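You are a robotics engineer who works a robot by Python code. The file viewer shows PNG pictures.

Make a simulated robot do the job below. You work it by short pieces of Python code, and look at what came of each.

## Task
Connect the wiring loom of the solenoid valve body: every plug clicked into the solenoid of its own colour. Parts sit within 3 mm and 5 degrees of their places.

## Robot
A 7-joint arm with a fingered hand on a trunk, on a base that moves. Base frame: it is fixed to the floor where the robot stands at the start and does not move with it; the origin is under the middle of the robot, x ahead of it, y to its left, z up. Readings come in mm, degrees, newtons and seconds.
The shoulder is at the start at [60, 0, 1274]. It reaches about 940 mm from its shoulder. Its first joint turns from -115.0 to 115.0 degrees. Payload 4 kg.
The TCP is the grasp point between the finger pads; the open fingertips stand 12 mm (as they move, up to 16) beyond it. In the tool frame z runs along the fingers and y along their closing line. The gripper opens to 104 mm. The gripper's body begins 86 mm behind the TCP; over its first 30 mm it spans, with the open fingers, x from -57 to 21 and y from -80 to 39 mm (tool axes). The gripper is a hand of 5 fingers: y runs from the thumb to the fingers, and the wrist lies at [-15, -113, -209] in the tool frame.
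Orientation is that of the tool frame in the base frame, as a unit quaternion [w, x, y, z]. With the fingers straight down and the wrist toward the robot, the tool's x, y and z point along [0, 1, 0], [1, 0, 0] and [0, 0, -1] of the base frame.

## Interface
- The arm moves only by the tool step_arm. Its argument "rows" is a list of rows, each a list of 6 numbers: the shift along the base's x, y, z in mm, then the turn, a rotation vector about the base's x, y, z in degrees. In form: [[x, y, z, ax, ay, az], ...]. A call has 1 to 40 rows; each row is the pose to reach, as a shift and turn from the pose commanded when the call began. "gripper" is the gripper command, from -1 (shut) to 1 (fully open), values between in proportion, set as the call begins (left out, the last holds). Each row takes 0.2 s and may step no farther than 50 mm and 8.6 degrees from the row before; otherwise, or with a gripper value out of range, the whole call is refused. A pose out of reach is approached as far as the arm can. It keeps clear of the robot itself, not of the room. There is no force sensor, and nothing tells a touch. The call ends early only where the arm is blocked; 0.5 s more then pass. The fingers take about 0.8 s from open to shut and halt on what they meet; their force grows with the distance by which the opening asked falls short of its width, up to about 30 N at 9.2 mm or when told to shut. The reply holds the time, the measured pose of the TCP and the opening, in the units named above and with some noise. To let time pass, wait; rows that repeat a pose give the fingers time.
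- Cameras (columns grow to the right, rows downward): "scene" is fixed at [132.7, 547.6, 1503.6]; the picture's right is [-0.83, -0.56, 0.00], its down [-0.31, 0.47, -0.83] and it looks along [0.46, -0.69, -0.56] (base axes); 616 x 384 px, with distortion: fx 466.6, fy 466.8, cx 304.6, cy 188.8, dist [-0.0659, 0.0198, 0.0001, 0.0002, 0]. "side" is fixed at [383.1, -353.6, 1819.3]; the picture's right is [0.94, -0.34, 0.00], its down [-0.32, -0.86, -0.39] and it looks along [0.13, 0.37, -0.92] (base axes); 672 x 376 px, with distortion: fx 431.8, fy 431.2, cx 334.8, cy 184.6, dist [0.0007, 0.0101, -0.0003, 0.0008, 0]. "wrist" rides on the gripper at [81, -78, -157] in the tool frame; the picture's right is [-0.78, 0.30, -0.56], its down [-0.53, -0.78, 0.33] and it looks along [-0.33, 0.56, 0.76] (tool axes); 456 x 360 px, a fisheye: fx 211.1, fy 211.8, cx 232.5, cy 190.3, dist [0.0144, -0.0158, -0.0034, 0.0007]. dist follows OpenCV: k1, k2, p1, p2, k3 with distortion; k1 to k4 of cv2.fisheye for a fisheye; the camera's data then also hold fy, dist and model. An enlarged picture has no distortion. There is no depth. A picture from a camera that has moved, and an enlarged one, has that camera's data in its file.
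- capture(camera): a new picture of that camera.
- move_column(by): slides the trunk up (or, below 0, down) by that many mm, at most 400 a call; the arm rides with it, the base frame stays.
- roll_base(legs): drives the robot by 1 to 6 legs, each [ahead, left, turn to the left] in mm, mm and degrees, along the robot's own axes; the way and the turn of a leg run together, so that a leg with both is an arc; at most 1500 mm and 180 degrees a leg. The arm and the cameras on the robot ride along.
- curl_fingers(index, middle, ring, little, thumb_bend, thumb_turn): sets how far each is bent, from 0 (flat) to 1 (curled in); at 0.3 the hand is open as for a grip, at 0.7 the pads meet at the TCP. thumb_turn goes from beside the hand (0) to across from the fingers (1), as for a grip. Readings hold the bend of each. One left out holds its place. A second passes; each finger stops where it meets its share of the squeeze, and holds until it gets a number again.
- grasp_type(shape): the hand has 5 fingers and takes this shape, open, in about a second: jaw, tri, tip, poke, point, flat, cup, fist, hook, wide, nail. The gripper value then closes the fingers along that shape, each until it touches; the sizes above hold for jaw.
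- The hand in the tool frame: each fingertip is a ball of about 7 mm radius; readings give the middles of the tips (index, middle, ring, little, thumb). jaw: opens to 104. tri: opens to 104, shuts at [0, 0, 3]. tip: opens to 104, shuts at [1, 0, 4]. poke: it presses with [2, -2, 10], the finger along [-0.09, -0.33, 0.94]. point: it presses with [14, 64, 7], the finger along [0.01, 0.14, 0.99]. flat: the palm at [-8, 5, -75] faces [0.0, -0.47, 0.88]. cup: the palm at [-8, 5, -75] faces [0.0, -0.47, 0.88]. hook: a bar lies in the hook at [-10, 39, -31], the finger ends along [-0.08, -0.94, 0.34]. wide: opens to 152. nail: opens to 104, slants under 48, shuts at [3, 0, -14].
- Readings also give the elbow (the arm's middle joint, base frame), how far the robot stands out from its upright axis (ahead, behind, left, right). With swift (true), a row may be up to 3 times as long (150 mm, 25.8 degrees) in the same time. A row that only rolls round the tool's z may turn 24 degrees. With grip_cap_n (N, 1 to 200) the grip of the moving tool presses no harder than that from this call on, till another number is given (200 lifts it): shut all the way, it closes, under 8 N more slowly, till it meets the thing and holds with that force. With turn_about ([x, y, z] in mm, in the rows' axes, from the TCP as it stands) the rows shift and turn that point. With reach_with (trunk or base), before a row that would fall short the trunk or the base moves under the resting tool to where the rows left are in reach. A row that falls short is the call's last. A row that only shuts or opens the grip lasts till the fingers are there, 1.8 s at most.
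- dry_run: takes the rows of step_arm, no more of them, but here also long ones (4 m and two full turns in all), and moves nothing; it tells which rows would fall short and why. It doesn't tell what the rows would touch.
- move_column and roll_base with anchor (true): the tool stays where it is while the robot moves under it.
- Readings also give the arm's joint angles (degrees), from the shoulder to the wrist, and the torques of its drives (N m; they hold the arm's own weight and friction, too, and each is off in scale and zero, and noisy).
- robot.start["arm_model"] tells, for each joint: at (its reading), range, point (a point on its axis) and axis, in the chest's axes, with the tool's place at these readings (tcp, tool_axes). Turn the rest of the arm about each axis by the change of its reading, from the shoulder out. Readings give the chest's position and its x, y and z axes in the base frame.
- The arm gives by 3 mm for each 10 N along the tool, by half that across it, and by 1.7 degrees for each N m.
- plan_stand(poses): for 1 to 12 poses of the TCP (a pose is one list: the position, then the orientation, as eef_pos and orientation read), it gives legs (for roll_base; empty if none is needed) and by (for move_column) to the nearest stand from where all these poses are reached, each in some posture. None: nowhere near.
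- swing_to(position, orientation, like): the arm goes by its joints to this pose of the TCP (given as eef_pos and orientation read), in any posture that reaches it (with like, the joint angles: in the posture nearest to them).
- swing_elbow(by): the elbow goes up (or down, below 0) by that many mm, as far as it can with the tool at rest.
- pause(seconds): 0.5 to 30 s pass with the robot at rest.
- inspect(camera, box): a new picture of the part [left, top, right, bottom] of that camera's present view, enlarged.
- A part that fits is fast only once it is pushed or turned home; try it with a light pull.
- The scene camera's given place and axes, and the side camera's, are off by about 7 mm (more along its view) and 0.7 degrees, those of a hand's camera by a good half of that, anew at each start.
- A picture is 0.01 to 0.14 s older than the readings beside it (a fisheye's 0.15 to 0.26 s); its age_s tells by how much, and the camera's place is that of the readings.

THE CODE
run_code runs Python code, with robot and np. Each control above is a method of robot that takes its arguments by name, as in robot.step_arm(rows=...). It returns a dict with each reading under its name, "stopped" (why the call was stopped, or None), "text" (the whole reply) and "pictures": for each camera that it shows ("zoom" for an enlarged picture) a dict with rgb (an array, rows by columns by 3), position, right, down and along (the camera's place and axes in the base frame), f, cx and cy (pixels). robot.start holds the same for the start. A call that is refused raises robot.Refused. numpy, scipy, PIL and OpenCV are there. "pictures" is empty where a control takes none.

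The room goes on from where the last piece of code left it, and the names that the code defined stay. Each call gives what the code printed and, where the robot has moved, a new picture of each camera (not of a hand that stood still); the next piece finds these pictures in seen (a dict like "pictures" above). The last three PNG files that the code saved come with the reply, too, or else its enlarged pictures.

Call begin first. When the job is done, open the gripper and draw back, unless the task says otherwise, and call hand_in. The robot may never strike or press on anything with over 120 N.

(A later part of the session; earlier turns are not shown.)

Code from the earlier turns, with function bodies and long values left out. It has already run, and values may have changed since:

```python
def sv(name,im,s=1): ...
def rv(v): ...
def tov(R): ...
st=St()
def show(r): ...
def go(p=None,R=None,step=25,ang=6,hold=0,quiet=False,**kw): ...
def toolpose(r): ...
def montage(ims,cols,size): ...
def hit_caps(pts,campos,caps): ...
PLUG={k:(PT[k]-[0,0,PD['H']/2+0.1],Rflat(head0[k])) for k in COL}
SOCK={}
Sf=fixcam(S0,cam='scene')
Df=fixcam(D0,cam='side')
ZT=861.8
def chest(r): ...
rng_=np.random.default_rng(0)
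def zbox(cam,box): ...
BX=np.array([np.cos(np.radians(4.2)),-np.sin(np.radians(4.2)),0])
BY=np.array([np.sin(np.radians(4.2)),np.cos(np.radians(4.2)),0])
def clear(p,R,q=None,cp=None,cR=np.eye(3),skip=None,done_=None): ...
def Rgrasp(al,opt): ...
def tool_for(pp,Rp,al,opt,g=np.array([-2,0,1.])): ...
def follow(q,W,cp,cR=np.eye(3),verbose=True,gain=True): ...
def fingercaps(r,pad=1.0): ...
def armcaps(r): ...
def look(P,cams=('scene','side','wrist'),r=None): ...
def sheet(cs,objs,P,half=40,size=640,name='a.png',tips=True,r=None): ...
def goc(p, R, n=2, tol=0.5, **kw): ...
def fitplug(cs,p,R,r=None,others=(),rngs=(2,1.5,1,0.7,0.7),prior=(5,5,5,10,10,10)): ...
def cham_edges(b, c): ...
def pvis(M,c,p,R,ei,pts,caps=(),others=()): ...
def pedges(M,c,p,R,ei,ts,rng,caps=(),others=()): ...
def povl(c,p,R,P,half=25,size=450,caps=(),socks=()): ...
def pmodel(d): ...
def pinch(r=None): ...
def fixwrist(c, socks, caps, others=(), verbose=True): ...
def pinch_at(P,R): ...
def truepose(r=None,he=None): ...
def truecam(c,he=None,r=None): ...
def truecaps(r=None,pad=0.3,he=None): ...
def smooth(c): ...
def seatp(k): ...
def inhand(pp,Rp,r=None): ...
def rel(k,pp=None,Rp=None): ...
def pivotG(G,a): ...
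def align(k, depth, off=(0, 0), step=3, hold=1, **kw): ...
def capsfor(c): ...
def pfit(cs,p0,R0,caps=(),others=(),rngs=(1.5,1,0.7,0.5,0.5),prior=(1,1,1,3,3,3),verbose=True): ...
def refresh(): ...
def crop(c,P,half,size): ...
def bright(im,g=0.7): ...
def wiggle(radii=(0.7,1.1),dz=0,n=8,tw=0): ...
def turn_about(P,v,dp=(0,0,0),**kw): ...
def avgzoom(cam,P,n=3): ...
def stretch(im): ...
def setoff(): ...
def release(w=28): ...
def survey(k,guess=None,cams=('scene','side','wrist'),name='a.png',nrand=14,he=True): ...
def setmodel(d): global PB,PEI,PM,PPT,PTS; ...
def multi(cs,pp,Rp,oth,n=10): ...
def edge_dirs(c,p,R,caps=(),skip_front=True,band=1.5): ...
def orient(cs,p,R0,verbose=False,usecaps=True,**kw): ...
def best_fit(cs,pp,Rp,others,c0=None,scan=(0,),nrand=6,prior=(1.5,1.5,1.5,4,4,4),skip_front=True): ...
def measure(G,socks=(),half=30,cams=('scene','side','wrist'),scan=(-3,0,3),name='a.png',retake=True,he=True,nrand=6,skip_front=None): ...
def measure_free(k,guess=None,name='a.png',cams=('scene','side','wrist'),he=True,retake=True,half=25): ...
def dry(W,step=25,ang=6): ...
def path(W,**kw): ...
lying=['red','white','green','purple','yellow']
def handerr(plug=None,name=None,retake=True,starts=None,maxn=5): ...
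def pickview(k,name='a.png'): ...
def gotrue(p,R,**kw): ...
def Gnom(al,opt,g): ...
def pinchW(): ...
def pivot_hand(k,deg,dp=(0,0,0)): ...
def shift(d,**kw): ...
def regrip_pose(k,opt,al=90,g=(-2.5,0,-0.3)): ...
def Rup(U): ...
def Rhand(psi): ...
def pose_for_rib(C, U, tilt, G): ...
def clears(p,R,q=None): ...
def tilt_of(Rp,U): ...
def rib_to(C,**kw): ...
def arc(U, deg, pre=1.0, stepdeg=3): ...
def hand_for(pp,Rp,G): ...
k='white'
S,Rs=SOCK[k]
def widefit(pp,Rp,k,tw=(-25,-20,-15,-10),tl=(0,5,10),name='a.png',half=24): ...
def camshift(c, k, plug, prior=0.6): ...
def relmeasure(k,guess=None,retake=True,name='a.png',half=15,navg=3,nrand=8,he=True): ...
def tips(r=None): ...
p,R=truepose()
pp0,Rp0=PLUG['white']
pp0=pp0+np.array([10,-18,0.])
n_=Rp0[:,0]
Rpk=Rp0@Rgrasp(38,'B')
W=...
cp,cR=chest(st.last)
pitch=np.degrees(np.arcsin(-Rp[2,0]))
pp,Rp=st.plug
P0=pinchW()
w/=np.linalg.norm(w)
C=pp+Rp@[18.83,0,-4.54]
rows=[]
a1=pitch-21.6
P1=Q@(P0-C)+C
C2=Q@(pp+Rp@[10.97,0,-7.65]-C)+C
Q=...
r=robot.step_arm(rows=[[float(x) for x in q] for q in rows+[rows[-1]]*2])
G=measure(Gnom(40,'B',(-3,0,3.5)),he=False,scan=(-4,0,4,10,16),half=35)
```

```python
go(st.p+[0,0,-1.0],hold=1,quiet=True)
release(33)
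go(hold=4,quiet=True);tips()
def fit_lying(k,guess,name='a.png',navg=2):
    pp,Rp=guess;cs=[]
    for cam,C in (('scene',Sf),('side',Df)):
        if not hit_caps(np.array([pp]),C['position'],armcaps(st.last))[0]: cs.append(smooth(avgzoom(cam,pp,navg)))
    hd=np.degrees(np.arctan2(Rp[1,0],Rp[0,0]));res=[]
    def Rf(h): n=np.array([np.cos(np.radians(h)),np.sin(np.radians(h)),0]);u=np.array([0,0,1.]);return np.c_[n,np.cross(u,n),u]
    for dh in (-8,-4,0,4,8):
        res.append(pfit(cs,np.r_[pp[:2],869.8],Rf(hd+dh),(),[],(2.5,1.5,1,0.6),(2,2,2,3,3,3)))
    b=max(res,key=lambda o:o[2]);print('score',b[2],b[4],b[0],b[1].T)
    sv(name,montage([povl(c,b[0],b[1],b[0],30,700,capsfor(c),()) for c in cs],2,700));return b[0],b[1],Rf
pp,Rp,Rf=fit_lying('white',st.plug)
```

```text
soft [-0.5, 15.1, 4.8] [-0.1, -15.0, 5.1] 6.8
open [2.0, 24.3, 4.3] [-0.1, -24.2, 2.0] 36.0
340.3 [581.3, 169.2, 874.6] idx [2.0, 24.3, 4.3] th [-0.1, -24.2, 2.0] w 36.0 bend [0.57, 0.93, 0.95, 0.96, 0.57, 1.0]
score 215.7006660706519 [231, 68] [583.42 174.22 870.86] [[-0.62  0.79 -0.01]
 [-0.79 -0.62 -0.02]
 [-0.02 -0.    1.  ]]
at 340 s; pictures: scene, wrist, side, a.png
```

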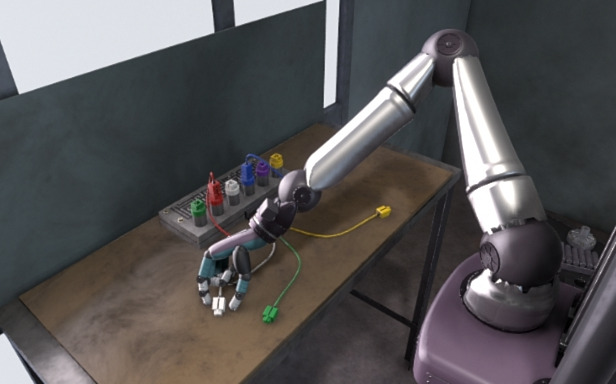

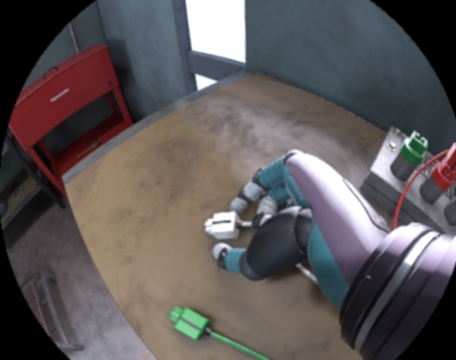

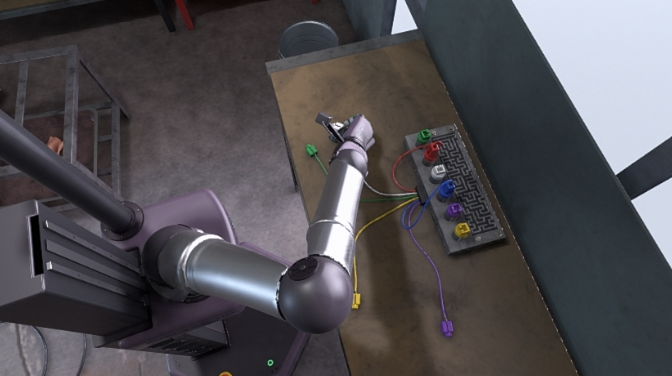

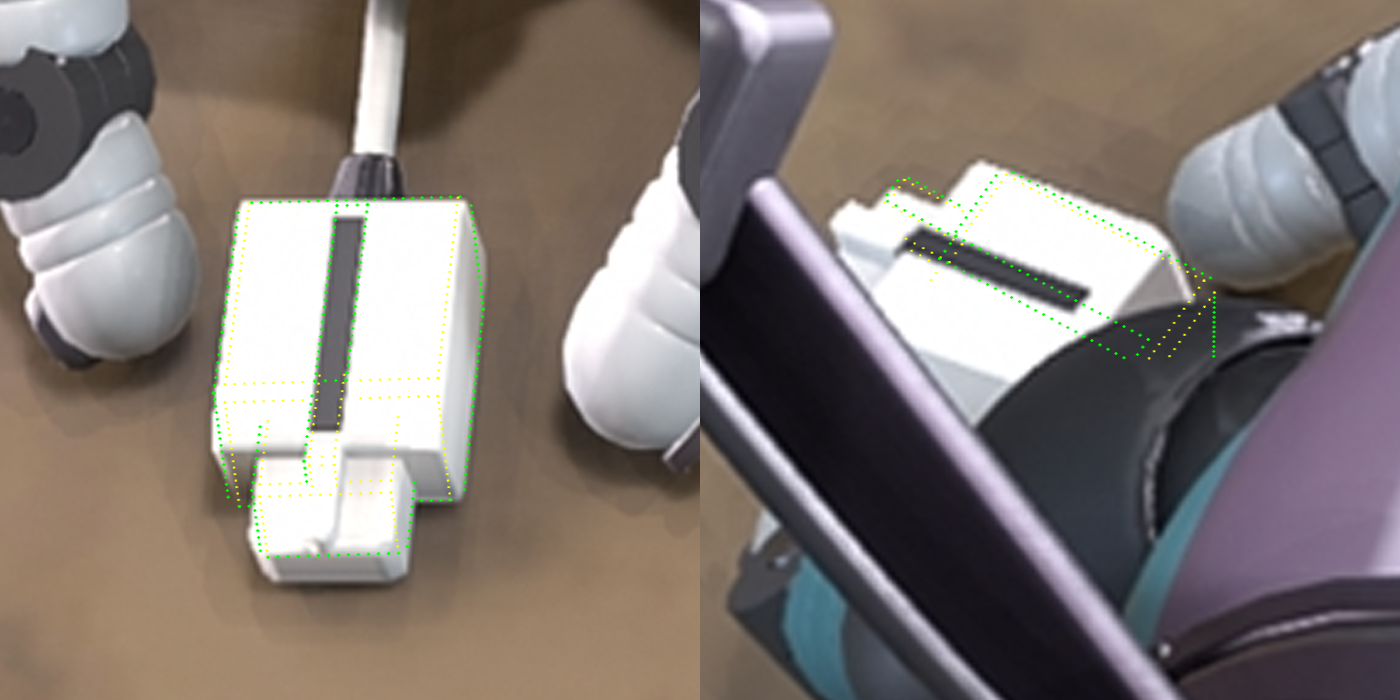

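```python
refresh();P=np.array([581,177,872.])
st.cs=[smooth(avgzoom('scene',P,2)),smooth(avgzoom('side',P,2))]+[smooth(c) for c in look(P,('wrist',))]
st.he=np.r_[st.p+np.array([1.4,-1.8,0])-toolpose(st.last)[0],0,0,0]
res=[]
for h in (124,129,134):
    for pt in (5,12,19):
        R0=Rf(h)@rv([0,pt,0]);res.append(pfit(st.cs[:2],P,R0,(),[],(3,2,1.2,0.6),(2,2,2,4,4,4)))
b=max(res,key=lambda o:o[2]);print(b[2],b[4],b[0],b[1].T,'pitch',np.degrees(np.arcsin(-b[1][2,0])))
st.plug=(b[0],b[1]);inhand(*st.plug)
cs=[truecam(c) for c in st.cs]
sv('a.png',montage([povl(c,b[0],b[1],b[0],32,630,capsfor(c),()) for c in cs],3,630))
sv('b.png',zbox('scene',[170,190,330,330])['rgb'])
```

```text
settled by [-1.06 -0.45  1.48]
321.3459887975986 [277, 126] [581.98 175.53 872.79] [[-0.54  0.77 -0.35]
 [-0.81 -0.58 -0.03]
 [-0.22  0.27  0.94]] pitch 20.41908314039901
alpha 57.9 tool y in plug [-0.18 -0.98 -0.1 ] index [ -5.56 -21.05  -3.27] thumb [ 0.34 27.01  0.91]
at 340 s; pictures: a.png, b.png
```

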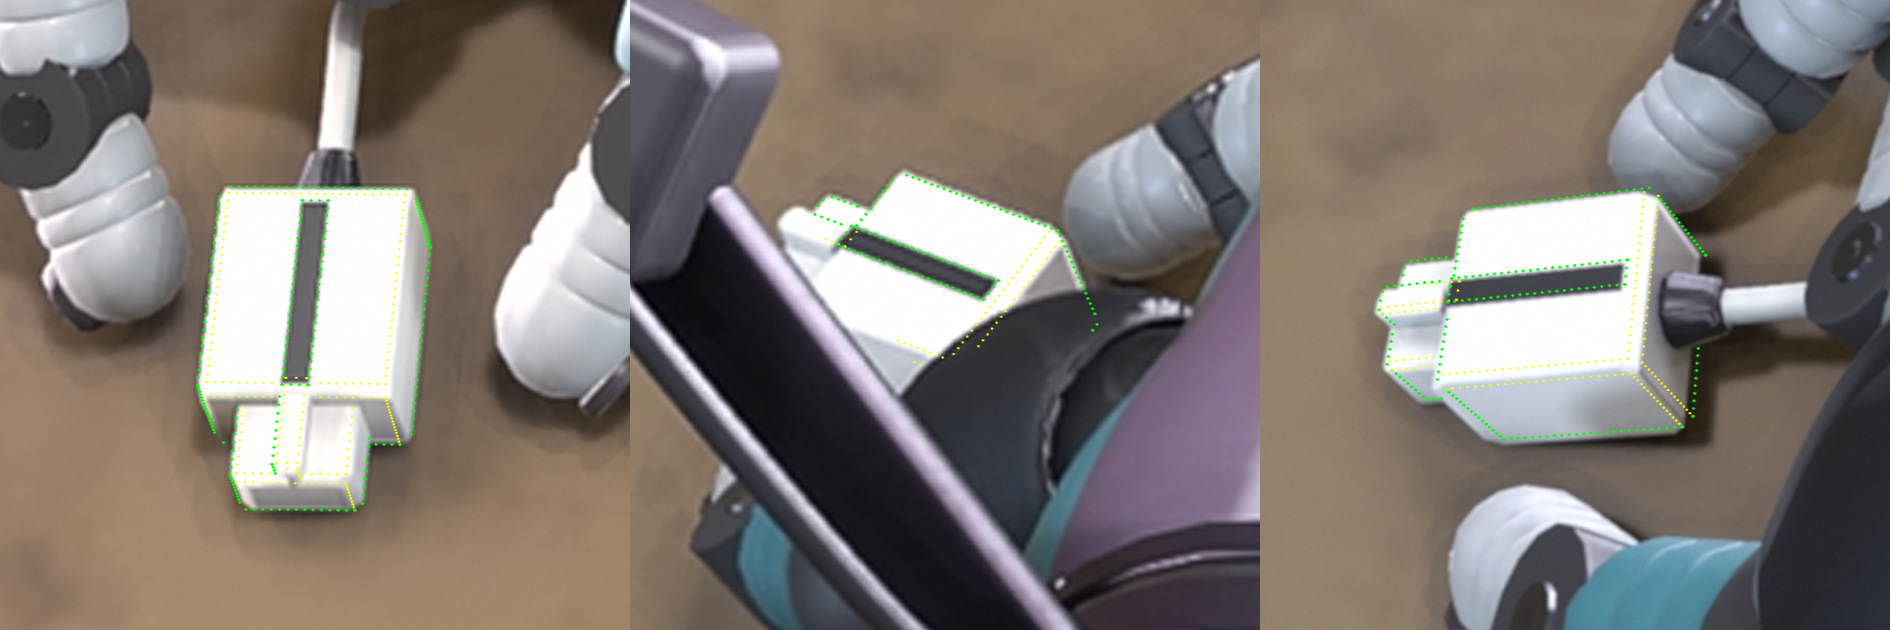

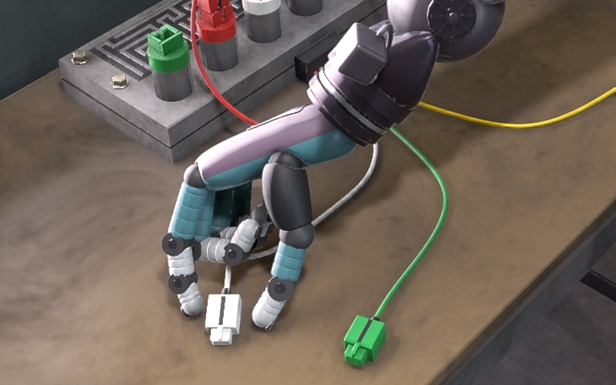

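```python
PLUG['white']=st.plug;lying.append('white')
handerr();setoff()
pp,Rp=PLUG['white']
# keep the closing line level
n=Rp[:,0];w=np.cross([0,0,1.],n);w/=np.linalg.norm(w);Rl=np.c_[n,w,np.cross(n,w)]
g=np.array([-3.6,0,-1.5]);pk=tool_for(pp,Rl,58,'B',g)
print(pk[0]-truepose()[0],tov(pk[1]@truepose()[1].T),clear(*pk))
gotrue(*pk,step=2,ang=2,hold=2)
G=pickview('white')
```

```text
hand err [ 2.73  0.31 -1.77 -0.01 -0.05  0.12] sd [0.06 0.11 0.17] score 334 of [('whiteL', 233), ('greenL', 257)] true-cmd [ 2.12 -1.72 -0.1 ]
offset true - commanded [ 2.12 -1.72 -0.1 ]
[3.45 1.85 1.01] [-0.51 -0.22 11.17] (11.1, 'table', 15)
t 342.0 pos [583.4, 169.8, 874.8] dp [-0.9  -2.83 -0.61] dR [0.03 0.28 0.23] w 36.0 q [42.8, 67.2, 73.0, 109.4, -40.3, 20.7, 12.3] stop None
settled by [0.37 1.52 1.85]
hand err [ 1.58 -0.51 -1.3  -0.04 -0.02  0.06] sd [0.09 0.17 0.21] score 262 of [('whiteL', 171), ('greenL', 246)] true-cmd [ 1.05 -1.83 -0.06]
alpha 58.1 tool y in plug [ 0.   -1.   -0.03] index [ -1.55 -24.32  -1.03] thumb [-4.75 24.16  0.05]
at 342 s; pictures: scene, wrist, side, a.png
```

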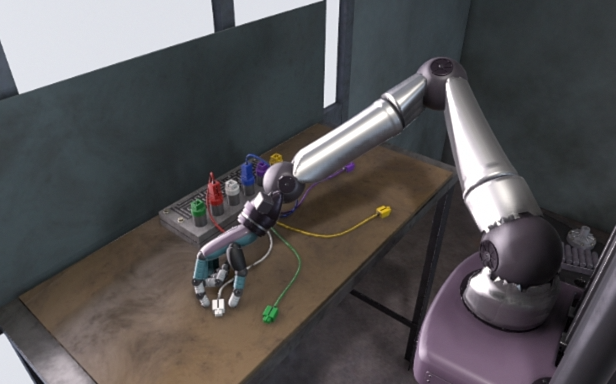

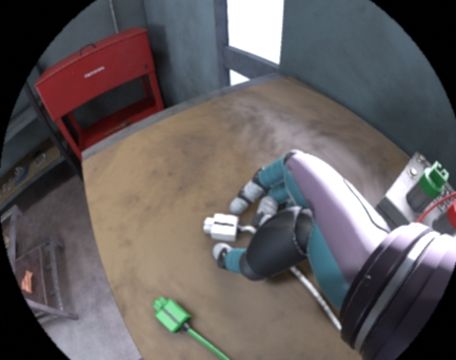

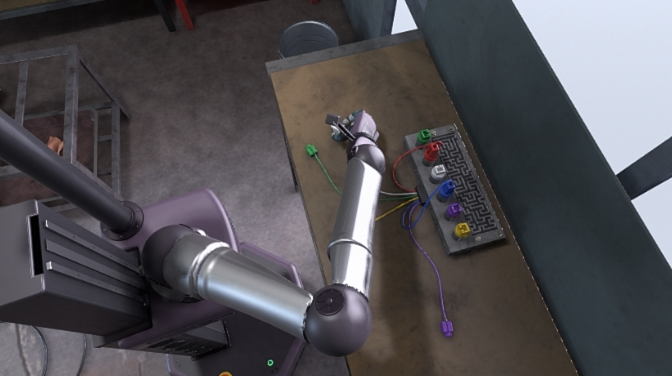

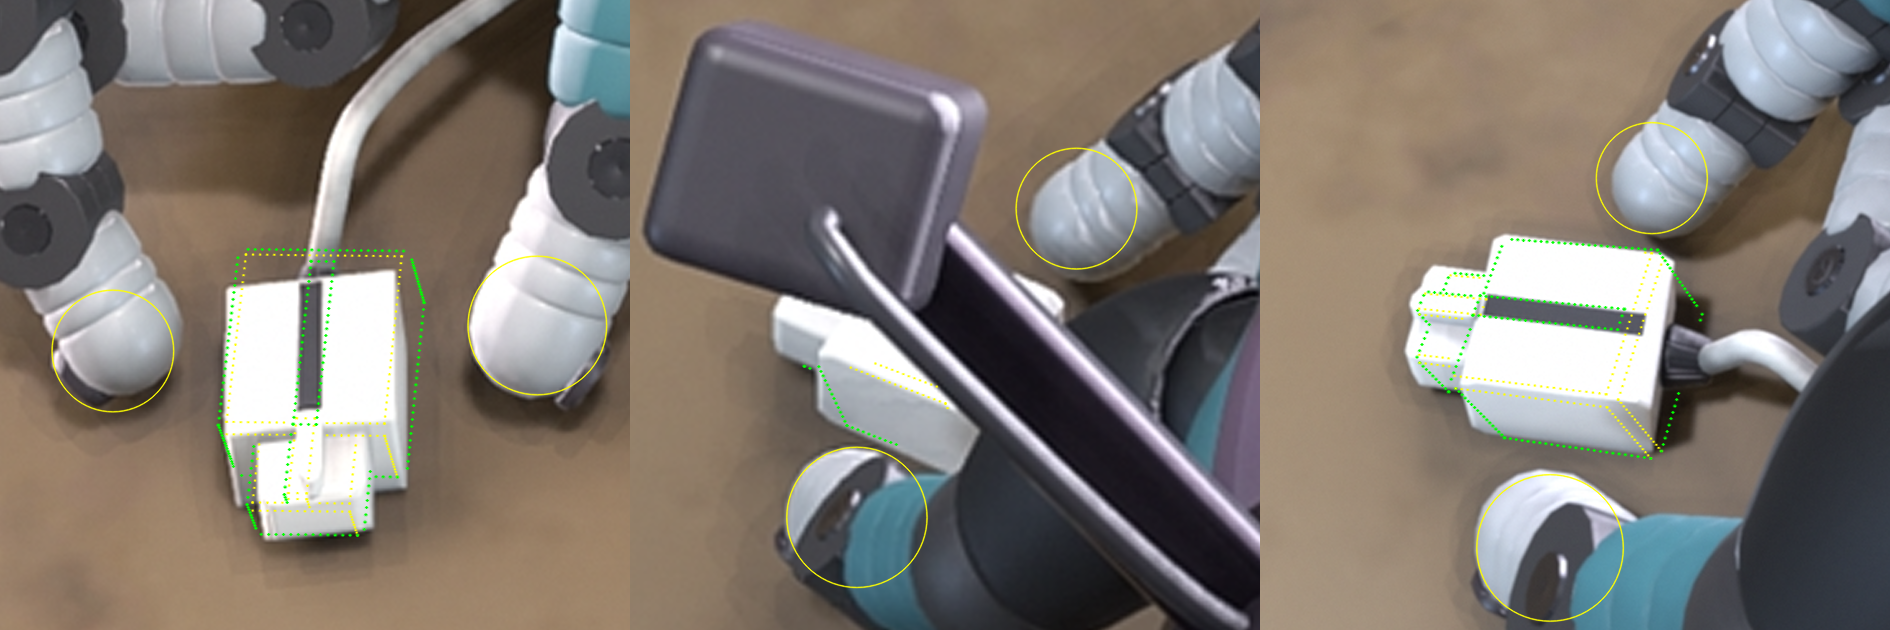

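```python
def fit_lying(k,guess,name='a.png',navg=2,dh=(-8,-4,0,4,8)):
    pp,Rp=guess;cs=[]
    for cam,C in (('scene',Sf),('side',Df)):
        if not hit_caps(np.array([pp]),C['position'],armcaps(st.last))[0]: cs.append(smooth(avgzoom(cam,pp,navg)))
    hd=np.degrees(np.arctan2(Rp[1,0],Rp[0,0]));res=[]
    for d in dh:
        res.append(pfit(cs,np.r_[pp[:2],869.8],Rf(hd+d),(),[],(2.5,1.5,1,0.6),(2,2,0.1,0.3,0.3,0.3)))
    for i in range(8):
        b=max(res,key=lambda o:o[2]);h=np.degrees(np.arctan2(b[1][1,0],b[1][0,0]))
        res.append(pfit(cs,np.r_[b[0][:2]+rng_.normal(size=2)*0.8,869.8],Rf(h+rng_.normal()*1.5),(),[],(1.2,0.8,0.5),(2,2,0.1,0.3,0.3,0.3)))
    b=max(res,key=lambda o:o[2]);h=np.degrees(np.arctan2(b[1][1,0],b[1][0,0]));print('score',b[2],b[4],b[0],'heading',h,b[1].T)
    sv(name,montage([povl(c,b[0],b[1],b[0],30,700,capsfor(c),()) for c in cs],2,700));return np.r_[b[0][:2],869.8],Rf(h)
PLUG['white']=fit_lying('white',(PLUG['white'][0]+[-0.5,1,0],Rf(130)),name='b.png')
st.off=np.array([1.6,-1.8,0]);st.he=np.r_[st.p+st.off-toolpose(st.last)[0],0,0,0]
handerr();setoff()
g=np.array([-3.6,0,0.2]);pk=tool_for(*PLUG['white'],38,'B',g)
print(pk[0]-truepose()[0],tov(pk[1]@truepose()[1].T),clear(*pk))
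gotrue(*pk,step=1.5,ang=2,hold=2)
G=pickview('white')
```

```text
score 183.317033502909 [249, 25] [581.85 177.2  869.81] heading 133.8990687450757 [[-0.69  0.72  0.  ]
 [-0.72 -0.69 -0.  ]
 [-0.   -0.    1.  ]]
hand err [ 1.42 -0.49 -2.04 -0.06  0.02 -0.01] sd [0.06 0.1  0.17] score 350 of [('whiteL', 250), ('greenL', 249)] true-cmd [ 0.89 -1.8  -0.8 ]
offset true - commanded [ 0.89 -1.8  -0.8 ]
[ 1.58  2.7  -1.96] [0.46 0.   8.97] (8.0, 'table', 15)
t 343.7 pos [585.1, 172.7, 874.2] dp [-0.78 -2.64  0.75] dR [-0.36 -0.01  0.16] w 36.1 q [41.6, 74.4, 77.2, 103.3, -39.7, 31.9, 2.5] stop None
settled by [0.43 0.56 1.39]
hand err [ 1.19  0.42 -2.55 -0.04  0.    0.04] sd [0.06 0.11 0.18] score 354 of [('whiteL', 254), ('greenL', 253)] true-cmd [ 0.84 -1.65 -0.41]
alpha 37.6 tool y in plug [ 0. -1.  0.] index [ -1.61 -25.35   1.05] thumb [-4.17 24.14  1.5 ]
at 344 s; pictures: scene, wrist, side, b.png, a.png
```

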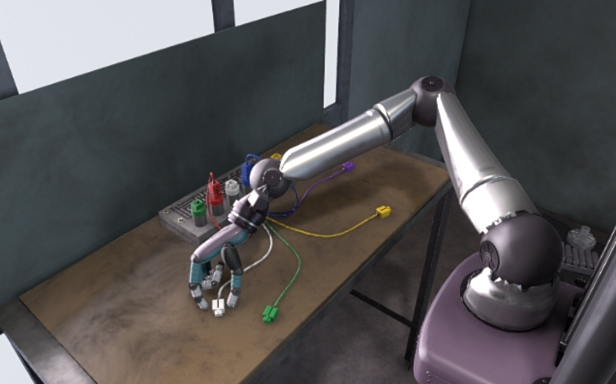

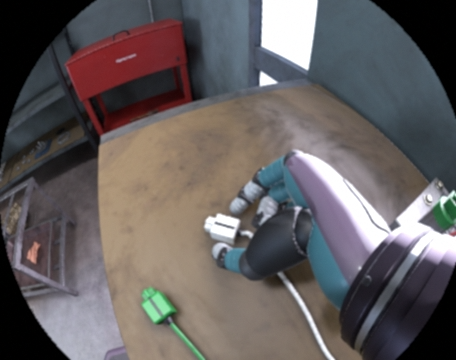

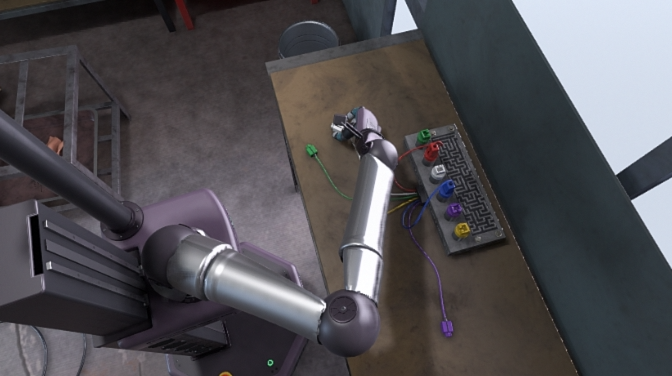

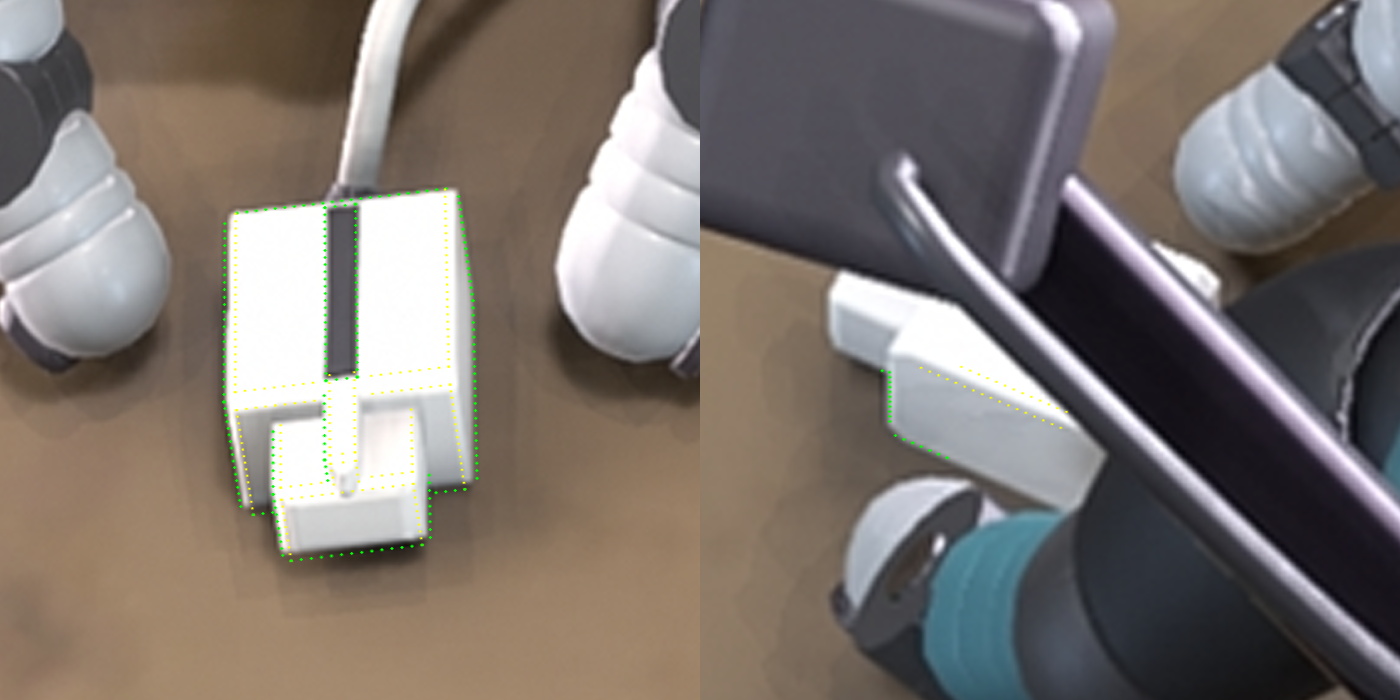

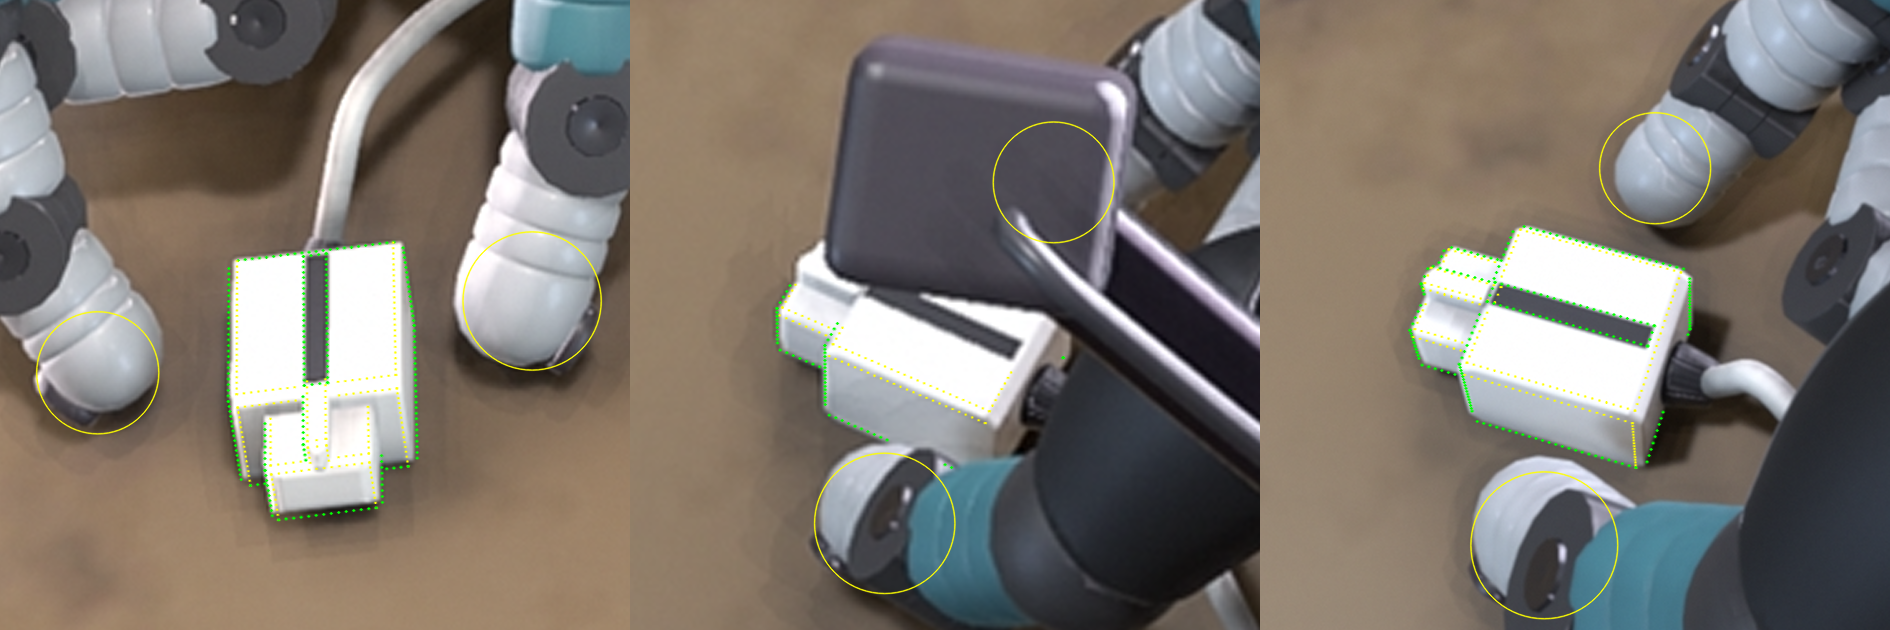

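```python
go(st.p+[0,0,-1.7],step=1,hold=2);tips()
go(gripper=-1,grip_cap_n=9,hold=6);tips()
lying.remove('white')
st.he=np.r_[st.p+st.off+[0,0,0.3]-toolpose(st.last)[0],0,0,0]
p,R=truepose();pp,Rp=PLUG['white'];G=(R.T@(pp-p),R.T@Rp)
G=measure(G,he=False,scan=(-3,0,3),half=30,name='b.png')
go(st.p+[0,0,15]-Rp[:,0]*3,step=4,hold=2);tips()
st.he=np.r_[st.p+st.off-toolpose(st.last)[0],0,0,0]
G=measure(G,he=False,scan=(-3,0,3),half=30)
```

```text
t 344.9 pos [586.6, 173.0, 873.9] dp [ 0.72 -2.34  2.15] dR [-0.14  0.13  0.25] w 35.0 q [41.5, 74.5, 77.1, 103.1, -39.6, 32.1, 2.5] stop None
344.9 [586.6, 173.0, 873.9] idx [2.0, 24.3, 4.3] th [0.4, -25.2, 2.5] w 35.0 bend [0.57, 0.93, 0.95, 0.96, 0.57, 1.0]
t 347.0 pos [587.0, 172.7, 873.3] dp [ 1.12 -2.64  1.55] dR [-0.26 -0.05  0.12] w 13.1 q [41.7, 74.7, 77.2, 103.2, -39.7, 31.8, 2.4] stop None
347.0 [587.0, 172.7, 873.3] idx [0.8, 12.5, 3.6] th [2.4, -16.2, 3.2] w 13.1 bend [0.64, 0.99, 1.0, 1.0, 0.64, 1.0]
settled by [0.32 0.07 1.26]
edge score 257 -> 244 [185, 38, 120] dir-fit change [ 1.81  0.12 -0.  ] sd [0.74 1.61 0.6 ] rms 0.56
alpha 38.3 tool y in plug [-0.03 -1.    0.01] index [ -3.61 -12.77   1.  ] thumb [-1.88 15.91  1.95]
t 348.3 pos [588.1, 170.6, 887.0] dp [ 0.14 -2.57  0.25] dR [-0.08 -0.01  0.2 ] w 14.4 q [42.2, 73.6, 78.5, 102.8, -38.6, 33.3, 2.5] stop None
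348.3 [588.1, 170.6, 887.0] idx [0.3, 14.8, 4.8] th [1.1, -16.3, 2.4] w 14.4 bend [0.64, 0.99, 1.0, 1.0, 0.63, 1.0]
settled by [ 0.2  -1.08  0.43]
edge score 267 -> 262 [138, 42, 169] dir-fit change [ 1.08  0.23 -0.63] sd [0.86 1.16 0.34] rms 0.33
alpha 38.3 tool y in plug [-0.05 -1.   -0.  ] index [ -4.92 -13.77   2.35] thumb [-4.23 17.33  4.83]
at 348 s; pictures: scene, wrist, side, b.png, a.png
```

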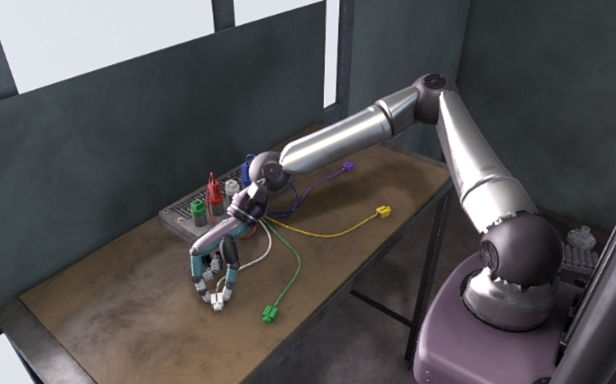

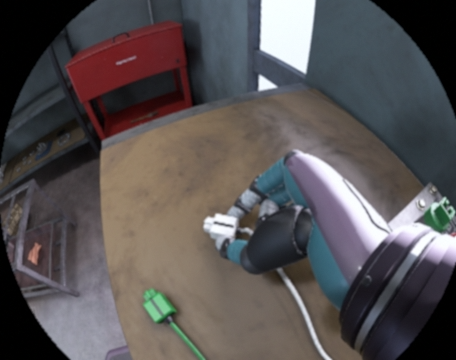

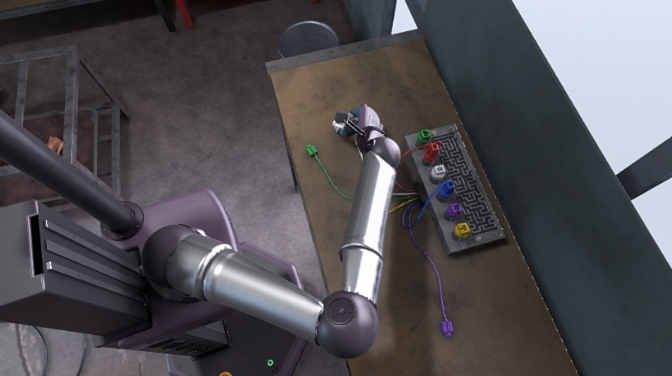

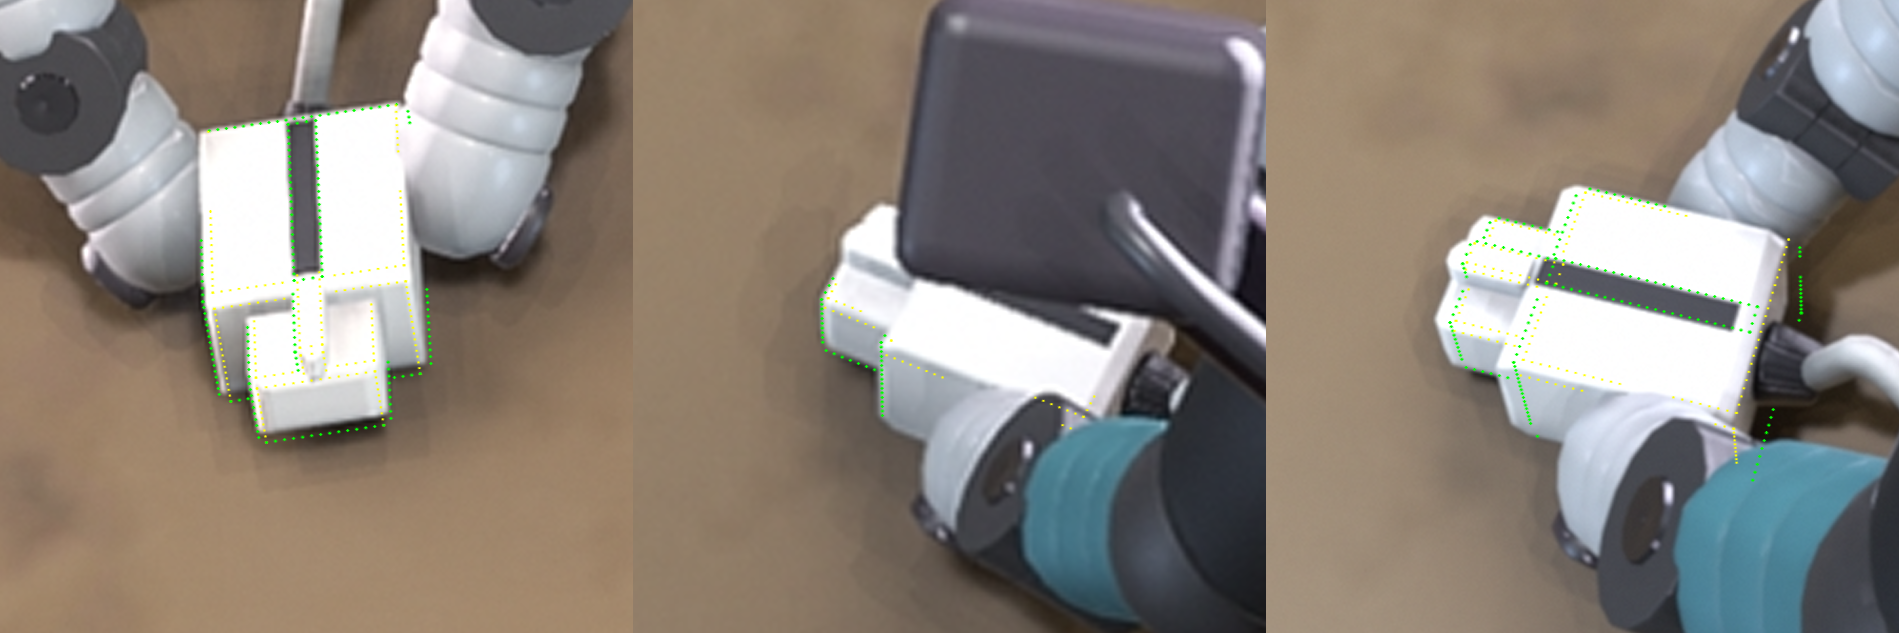

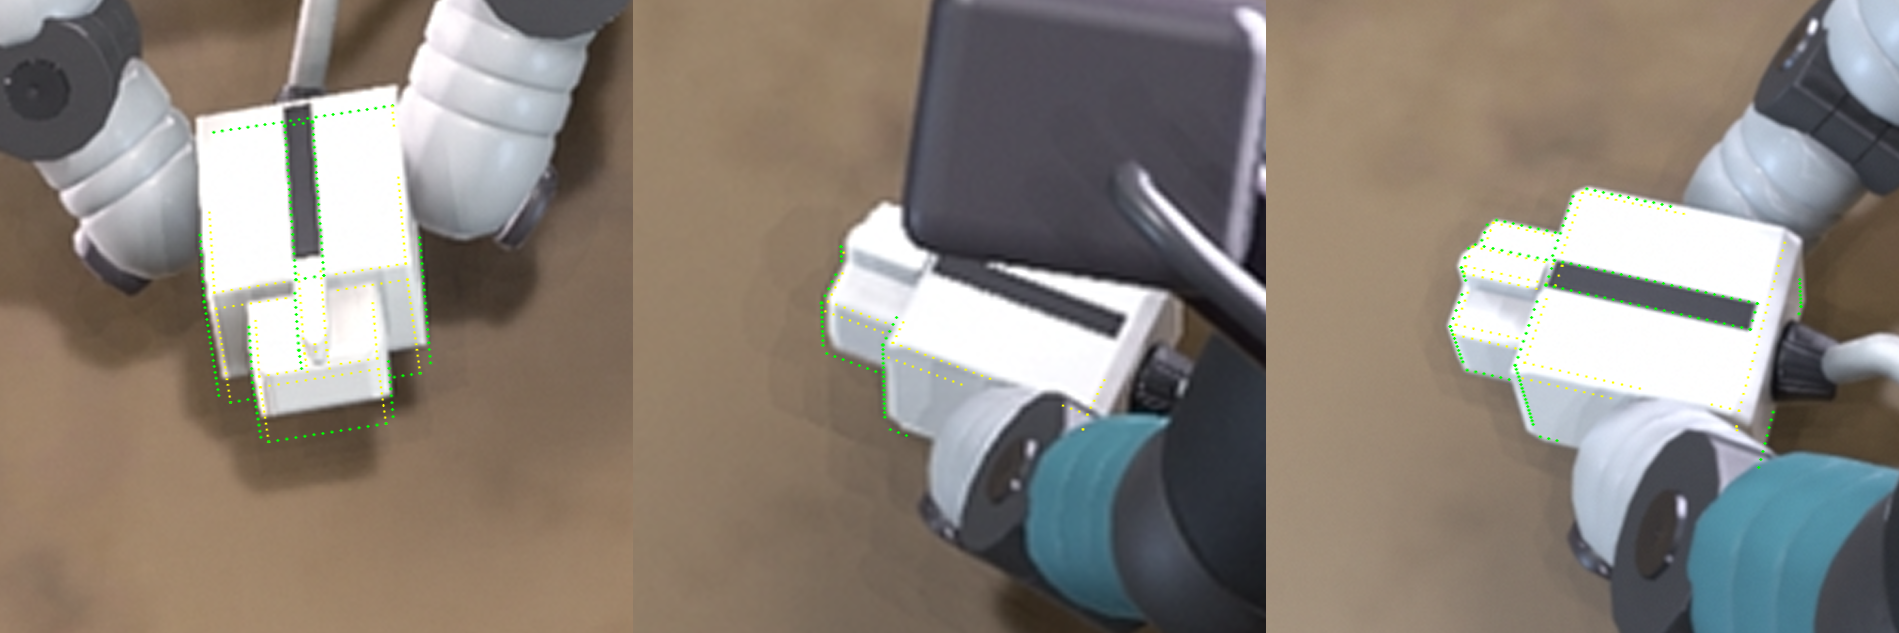

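```python
G=Gnom(38.3,'B',(-3.2,0,1.4))
Sg,Rg=SOCK['green']
hd=np.degrees(np.arctan2(BX[1],BX[0]))
rest=hand_for(Sg-BX*0.9+[0,0,7.65],Rf(hd),G);print(rest[0],rest[1][:,2],clears(*rest))
W=[(st.p+[10,-25,60],st.R),(np.array([625,110,1010.]),Rhand(20)),(np.array([660,70,1030.]),Rhand(-45)),(np.array([690,60,1010.]),rv(BY*-30)@Rhand(hd-90)),(rest[0]-BX*10+[0,0,25],rest[1]),(rest[0]+[0,0,6],rest[1])]
print(W[3][1][:,2])
cp,cR=chest(st.last);follow(st.last['joint angles'],[(st.p,st.R)]+W,cp,cR);dry(W)
```

```text
[740.46  51.06 962.04] [ 0.62 -0.05 -0.78] {'table': (97, 15), 'body': (61, 0), 'grom': (96, 13), 'board': (139, 5), 'green': (20, 5), 'red': (2, 5), 'white': (51, 5), 'blue': (87, 7), 'purple': (138, 7), 'yellow': (183, 7)}
[ 0.5  -0.04 -0.87]
[598. 148. 947.] [ 45.  66.  81. 100. -26.  39.  -4.] clear (34.4, 'table', 15) margin 50 maxstep 3
[ 625.  110. 1010.] [ 21.  14.  46. 106. -23.  28.  18.] clear (79.1, 'body', 15) margin 32 maxstep 6
[ 660.   70. 1030.] [-21.  20.   8.  90. -43.  65.  91.] clear (88.1, 'red', 5) margin 30 maxstep 6
[ 690.   60. 1010.] [-34.  29.  -3.  88. -47.  73. 154.] clear (64.5, 'red', 5) margin 18 maxstep 6
[730.  52. 987.] [-33.  34.  -5.  88. -55.  65. 164.] clear (22.3, 'red', 5) margin 8 maxstep 6
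[740.  51. 968.] [-33.  36.  -5.  87. -55.  64. 165.] clear (4.3, 'red', 5) margin 7 maxstep 6
every row is in reach
fingertips at the last pose, as now bent (base frame): [[742.0, 35.0, 965.0], [700.0, 55.0, 1007.0], [682.0, 59.0, 1002.0], [670.0, 61.0, 998.0], [744.0, 65.0, 966.0]]
at 348 s; pictures: scene, wrist, side
```

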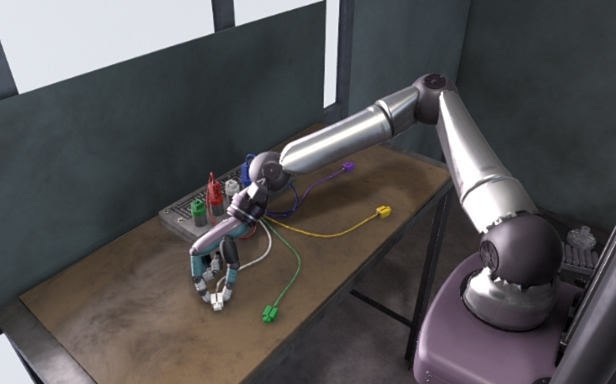

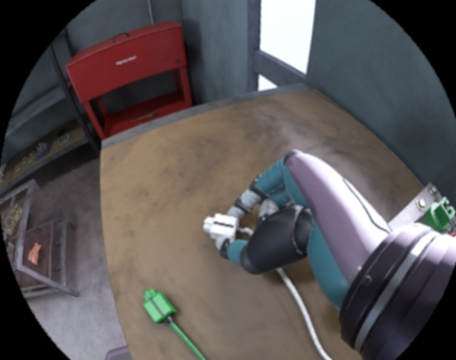

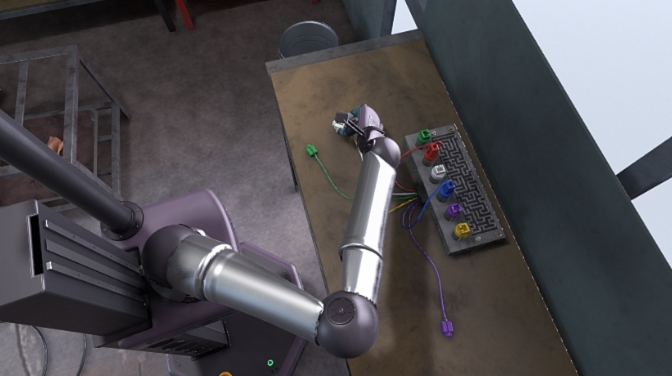

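```python
path(W[:4],step=20,ang=5)
r=robot.swing_elbow(by=0) if False else None
go(W[4][0],W[4][1],step=10,ang=3,hold=2)
st.off=np.array([1.4,-1.5,0]);st.he=np.r_[st.p+st.off-toolpose(st.last)[0],0,0,0]
G=measure(G,socks=('green',),scan=(-6,-3,0,3,6),half=45)
```

```text
t 349.8 pos [598.3, 146.2, 947.6] dp [ 0.34 -1.97  0.85] dR [-0.08 -0.01  0.2 ] w 14.4 q [46.3, 70.4, 85.7, 100.2, -34.9, 42.0, 2.6] stop None
t 352.2 pos [625.6, 108.2, 1009.3] dp [ 0.6 -1.8 -0.7] dR [-0.25  0.04  0.2 ] w 14.1 q [39.3, 24.1, 72.6, 106.2, -47.5, 35.4, 36.2] stop None
t 355.3 pos [660.8, 68.2, 1029.7] dp [ 0.8 -1.8 -0.3] dR [-0.03  0.36  0.28] w 14.1 q [7.4, 26.2, 46.8, 89.7, -58.0, 74.7, 98.3] stop None
t 358.4 pos [689.8, 59.0, 1009.5] dp [-0.2 -1.  -0.5] dR [-0.09  0.21  0.14] w 14.1 q [-6.6, 32.2, 34.6, 87.9, -63.6, 84.1, 161.5] stop None
t 360.8 pos [731.4, 50.3, 986.8] dp [ 0.91 -1.49 -0.24] dR [-0.02  0.09  0.07] w 14.0 q [-7.6, 36.8, 31.5, 87.9, -72.6, 78.8, 170.6] stop None
settled by [-0.37 -0.91  0.88]
scene hidden by arm
hand err [ 1.5   1.67  0.59 -0.03 -0.05  0.02] sd [0.27 0.57 0.82] score 266 of [('whiteS', 83), ('purpleS', 140), ('blueP', 47), ('yellowS', 167)] true-cmd [ 2.04 -0.73  1.23]
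edge score 232 -> 227 [89, 204] dir-fit change [ 0.42 -0.49  0.33] sd [1.64 0.92 0.43] rms 0.61
alpha 39.2 tool y in plug [-0.02 -1.    0.  ] index [ -4.44 -15.2   -0.02] thumb [-4.78 15.92  2.31]
nose tip in socket frame (depth, w, u) [-33.75   0.02  11.38] turn about (n,w,u) [ -0.93 -89.06   0.77]
at 361 s; pictures: scene, wrist, side, a.png
```

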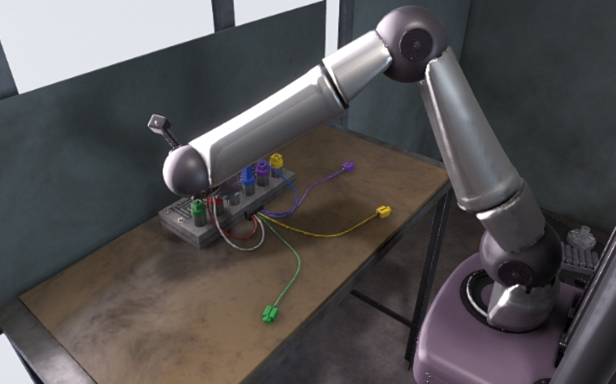

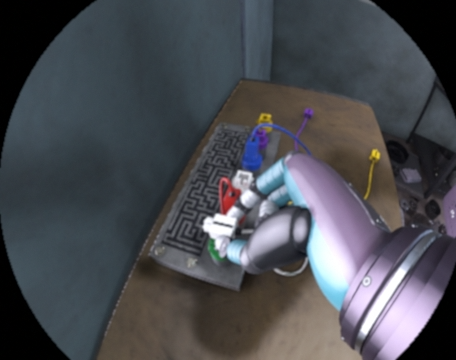

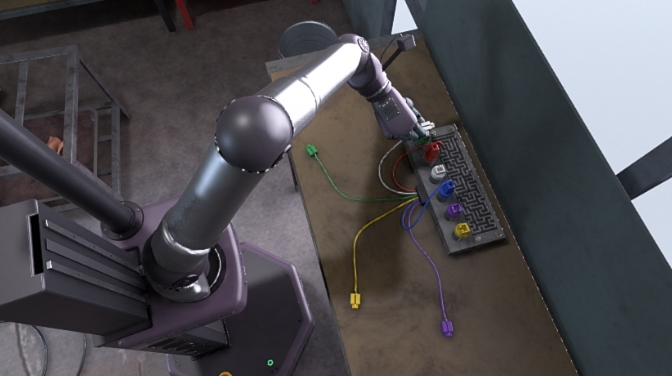

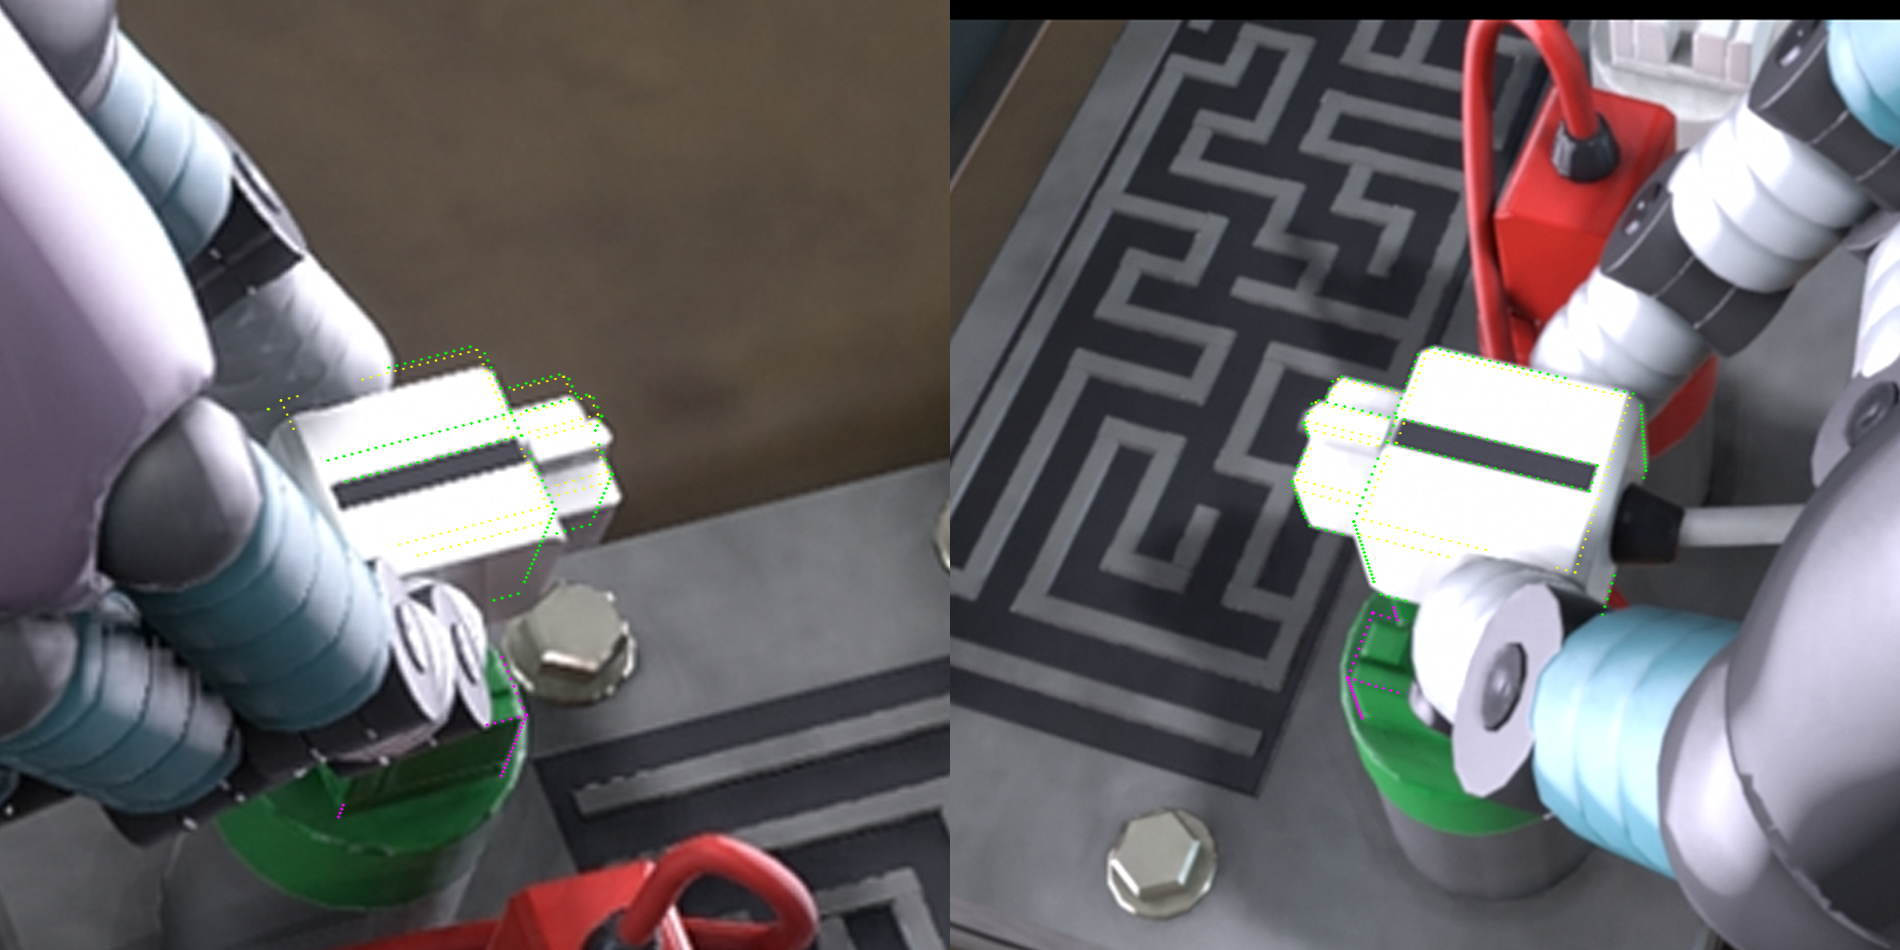

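```python
st.off=np.array([2.0,-2.3,-0.1]);st.he=np.r_[st.p+st.off-toolpose(st.last)[0],0,0,0]
rest=hand_for(Sg-BX*0.9+[0,0,7.65],Rf(hd),G)
gotrue(rest[0]+[0,0,15],rest[1],step=5,hold=0)
go(st.p+[0,0,-11],step=3,hold=2)
refresh();st.he=np.r_[st.p+st.off-toolpose(st.last)[0],0,0,0]
G2=measure(G,socks=('green',),scan=(0,),half=40,he=False)
```

```text
t 361.9 pos [737.1, 52.1, 977.5] dp [ 0.1  -1.28  0.66] dR [-0.23  0.11  0.32] w 14.0 q [-9.7, 38.2, 28.8, 86.8, -72.6, 78.1, 172.2] stop None
t 363.2 pos [736.3, 52.2, 965.5] dp [-0.7  -1.18 -0.34] dR [-0.23  0.11  0.32] w 14.3 q [-15.6, 37.5, 20.0, 87.4, -68.8, 73.8, 172.3] stop None
settled by [ 0.28 -2.11  1.13]
scene hidden by arm
edge score 303 -> 302 [188, 213] dir-fit change [-0.16  0.49 -0.28] sd [4.9  0.85 0.41] rms 0.12
alpha 39.1 tool y in plug [-0.03 -1.    0.01] index [ -4.46 -15.07   0.03] thumb [-4.39 16.07  2.  ]
nose tip in socket frame (depth, w, u) [-11.74   0.26  17.71] turn about (n,w,u) [ -0.27 -89.94   1.17]
at 363 s; pictures: scene, wrist, side, a.png
```

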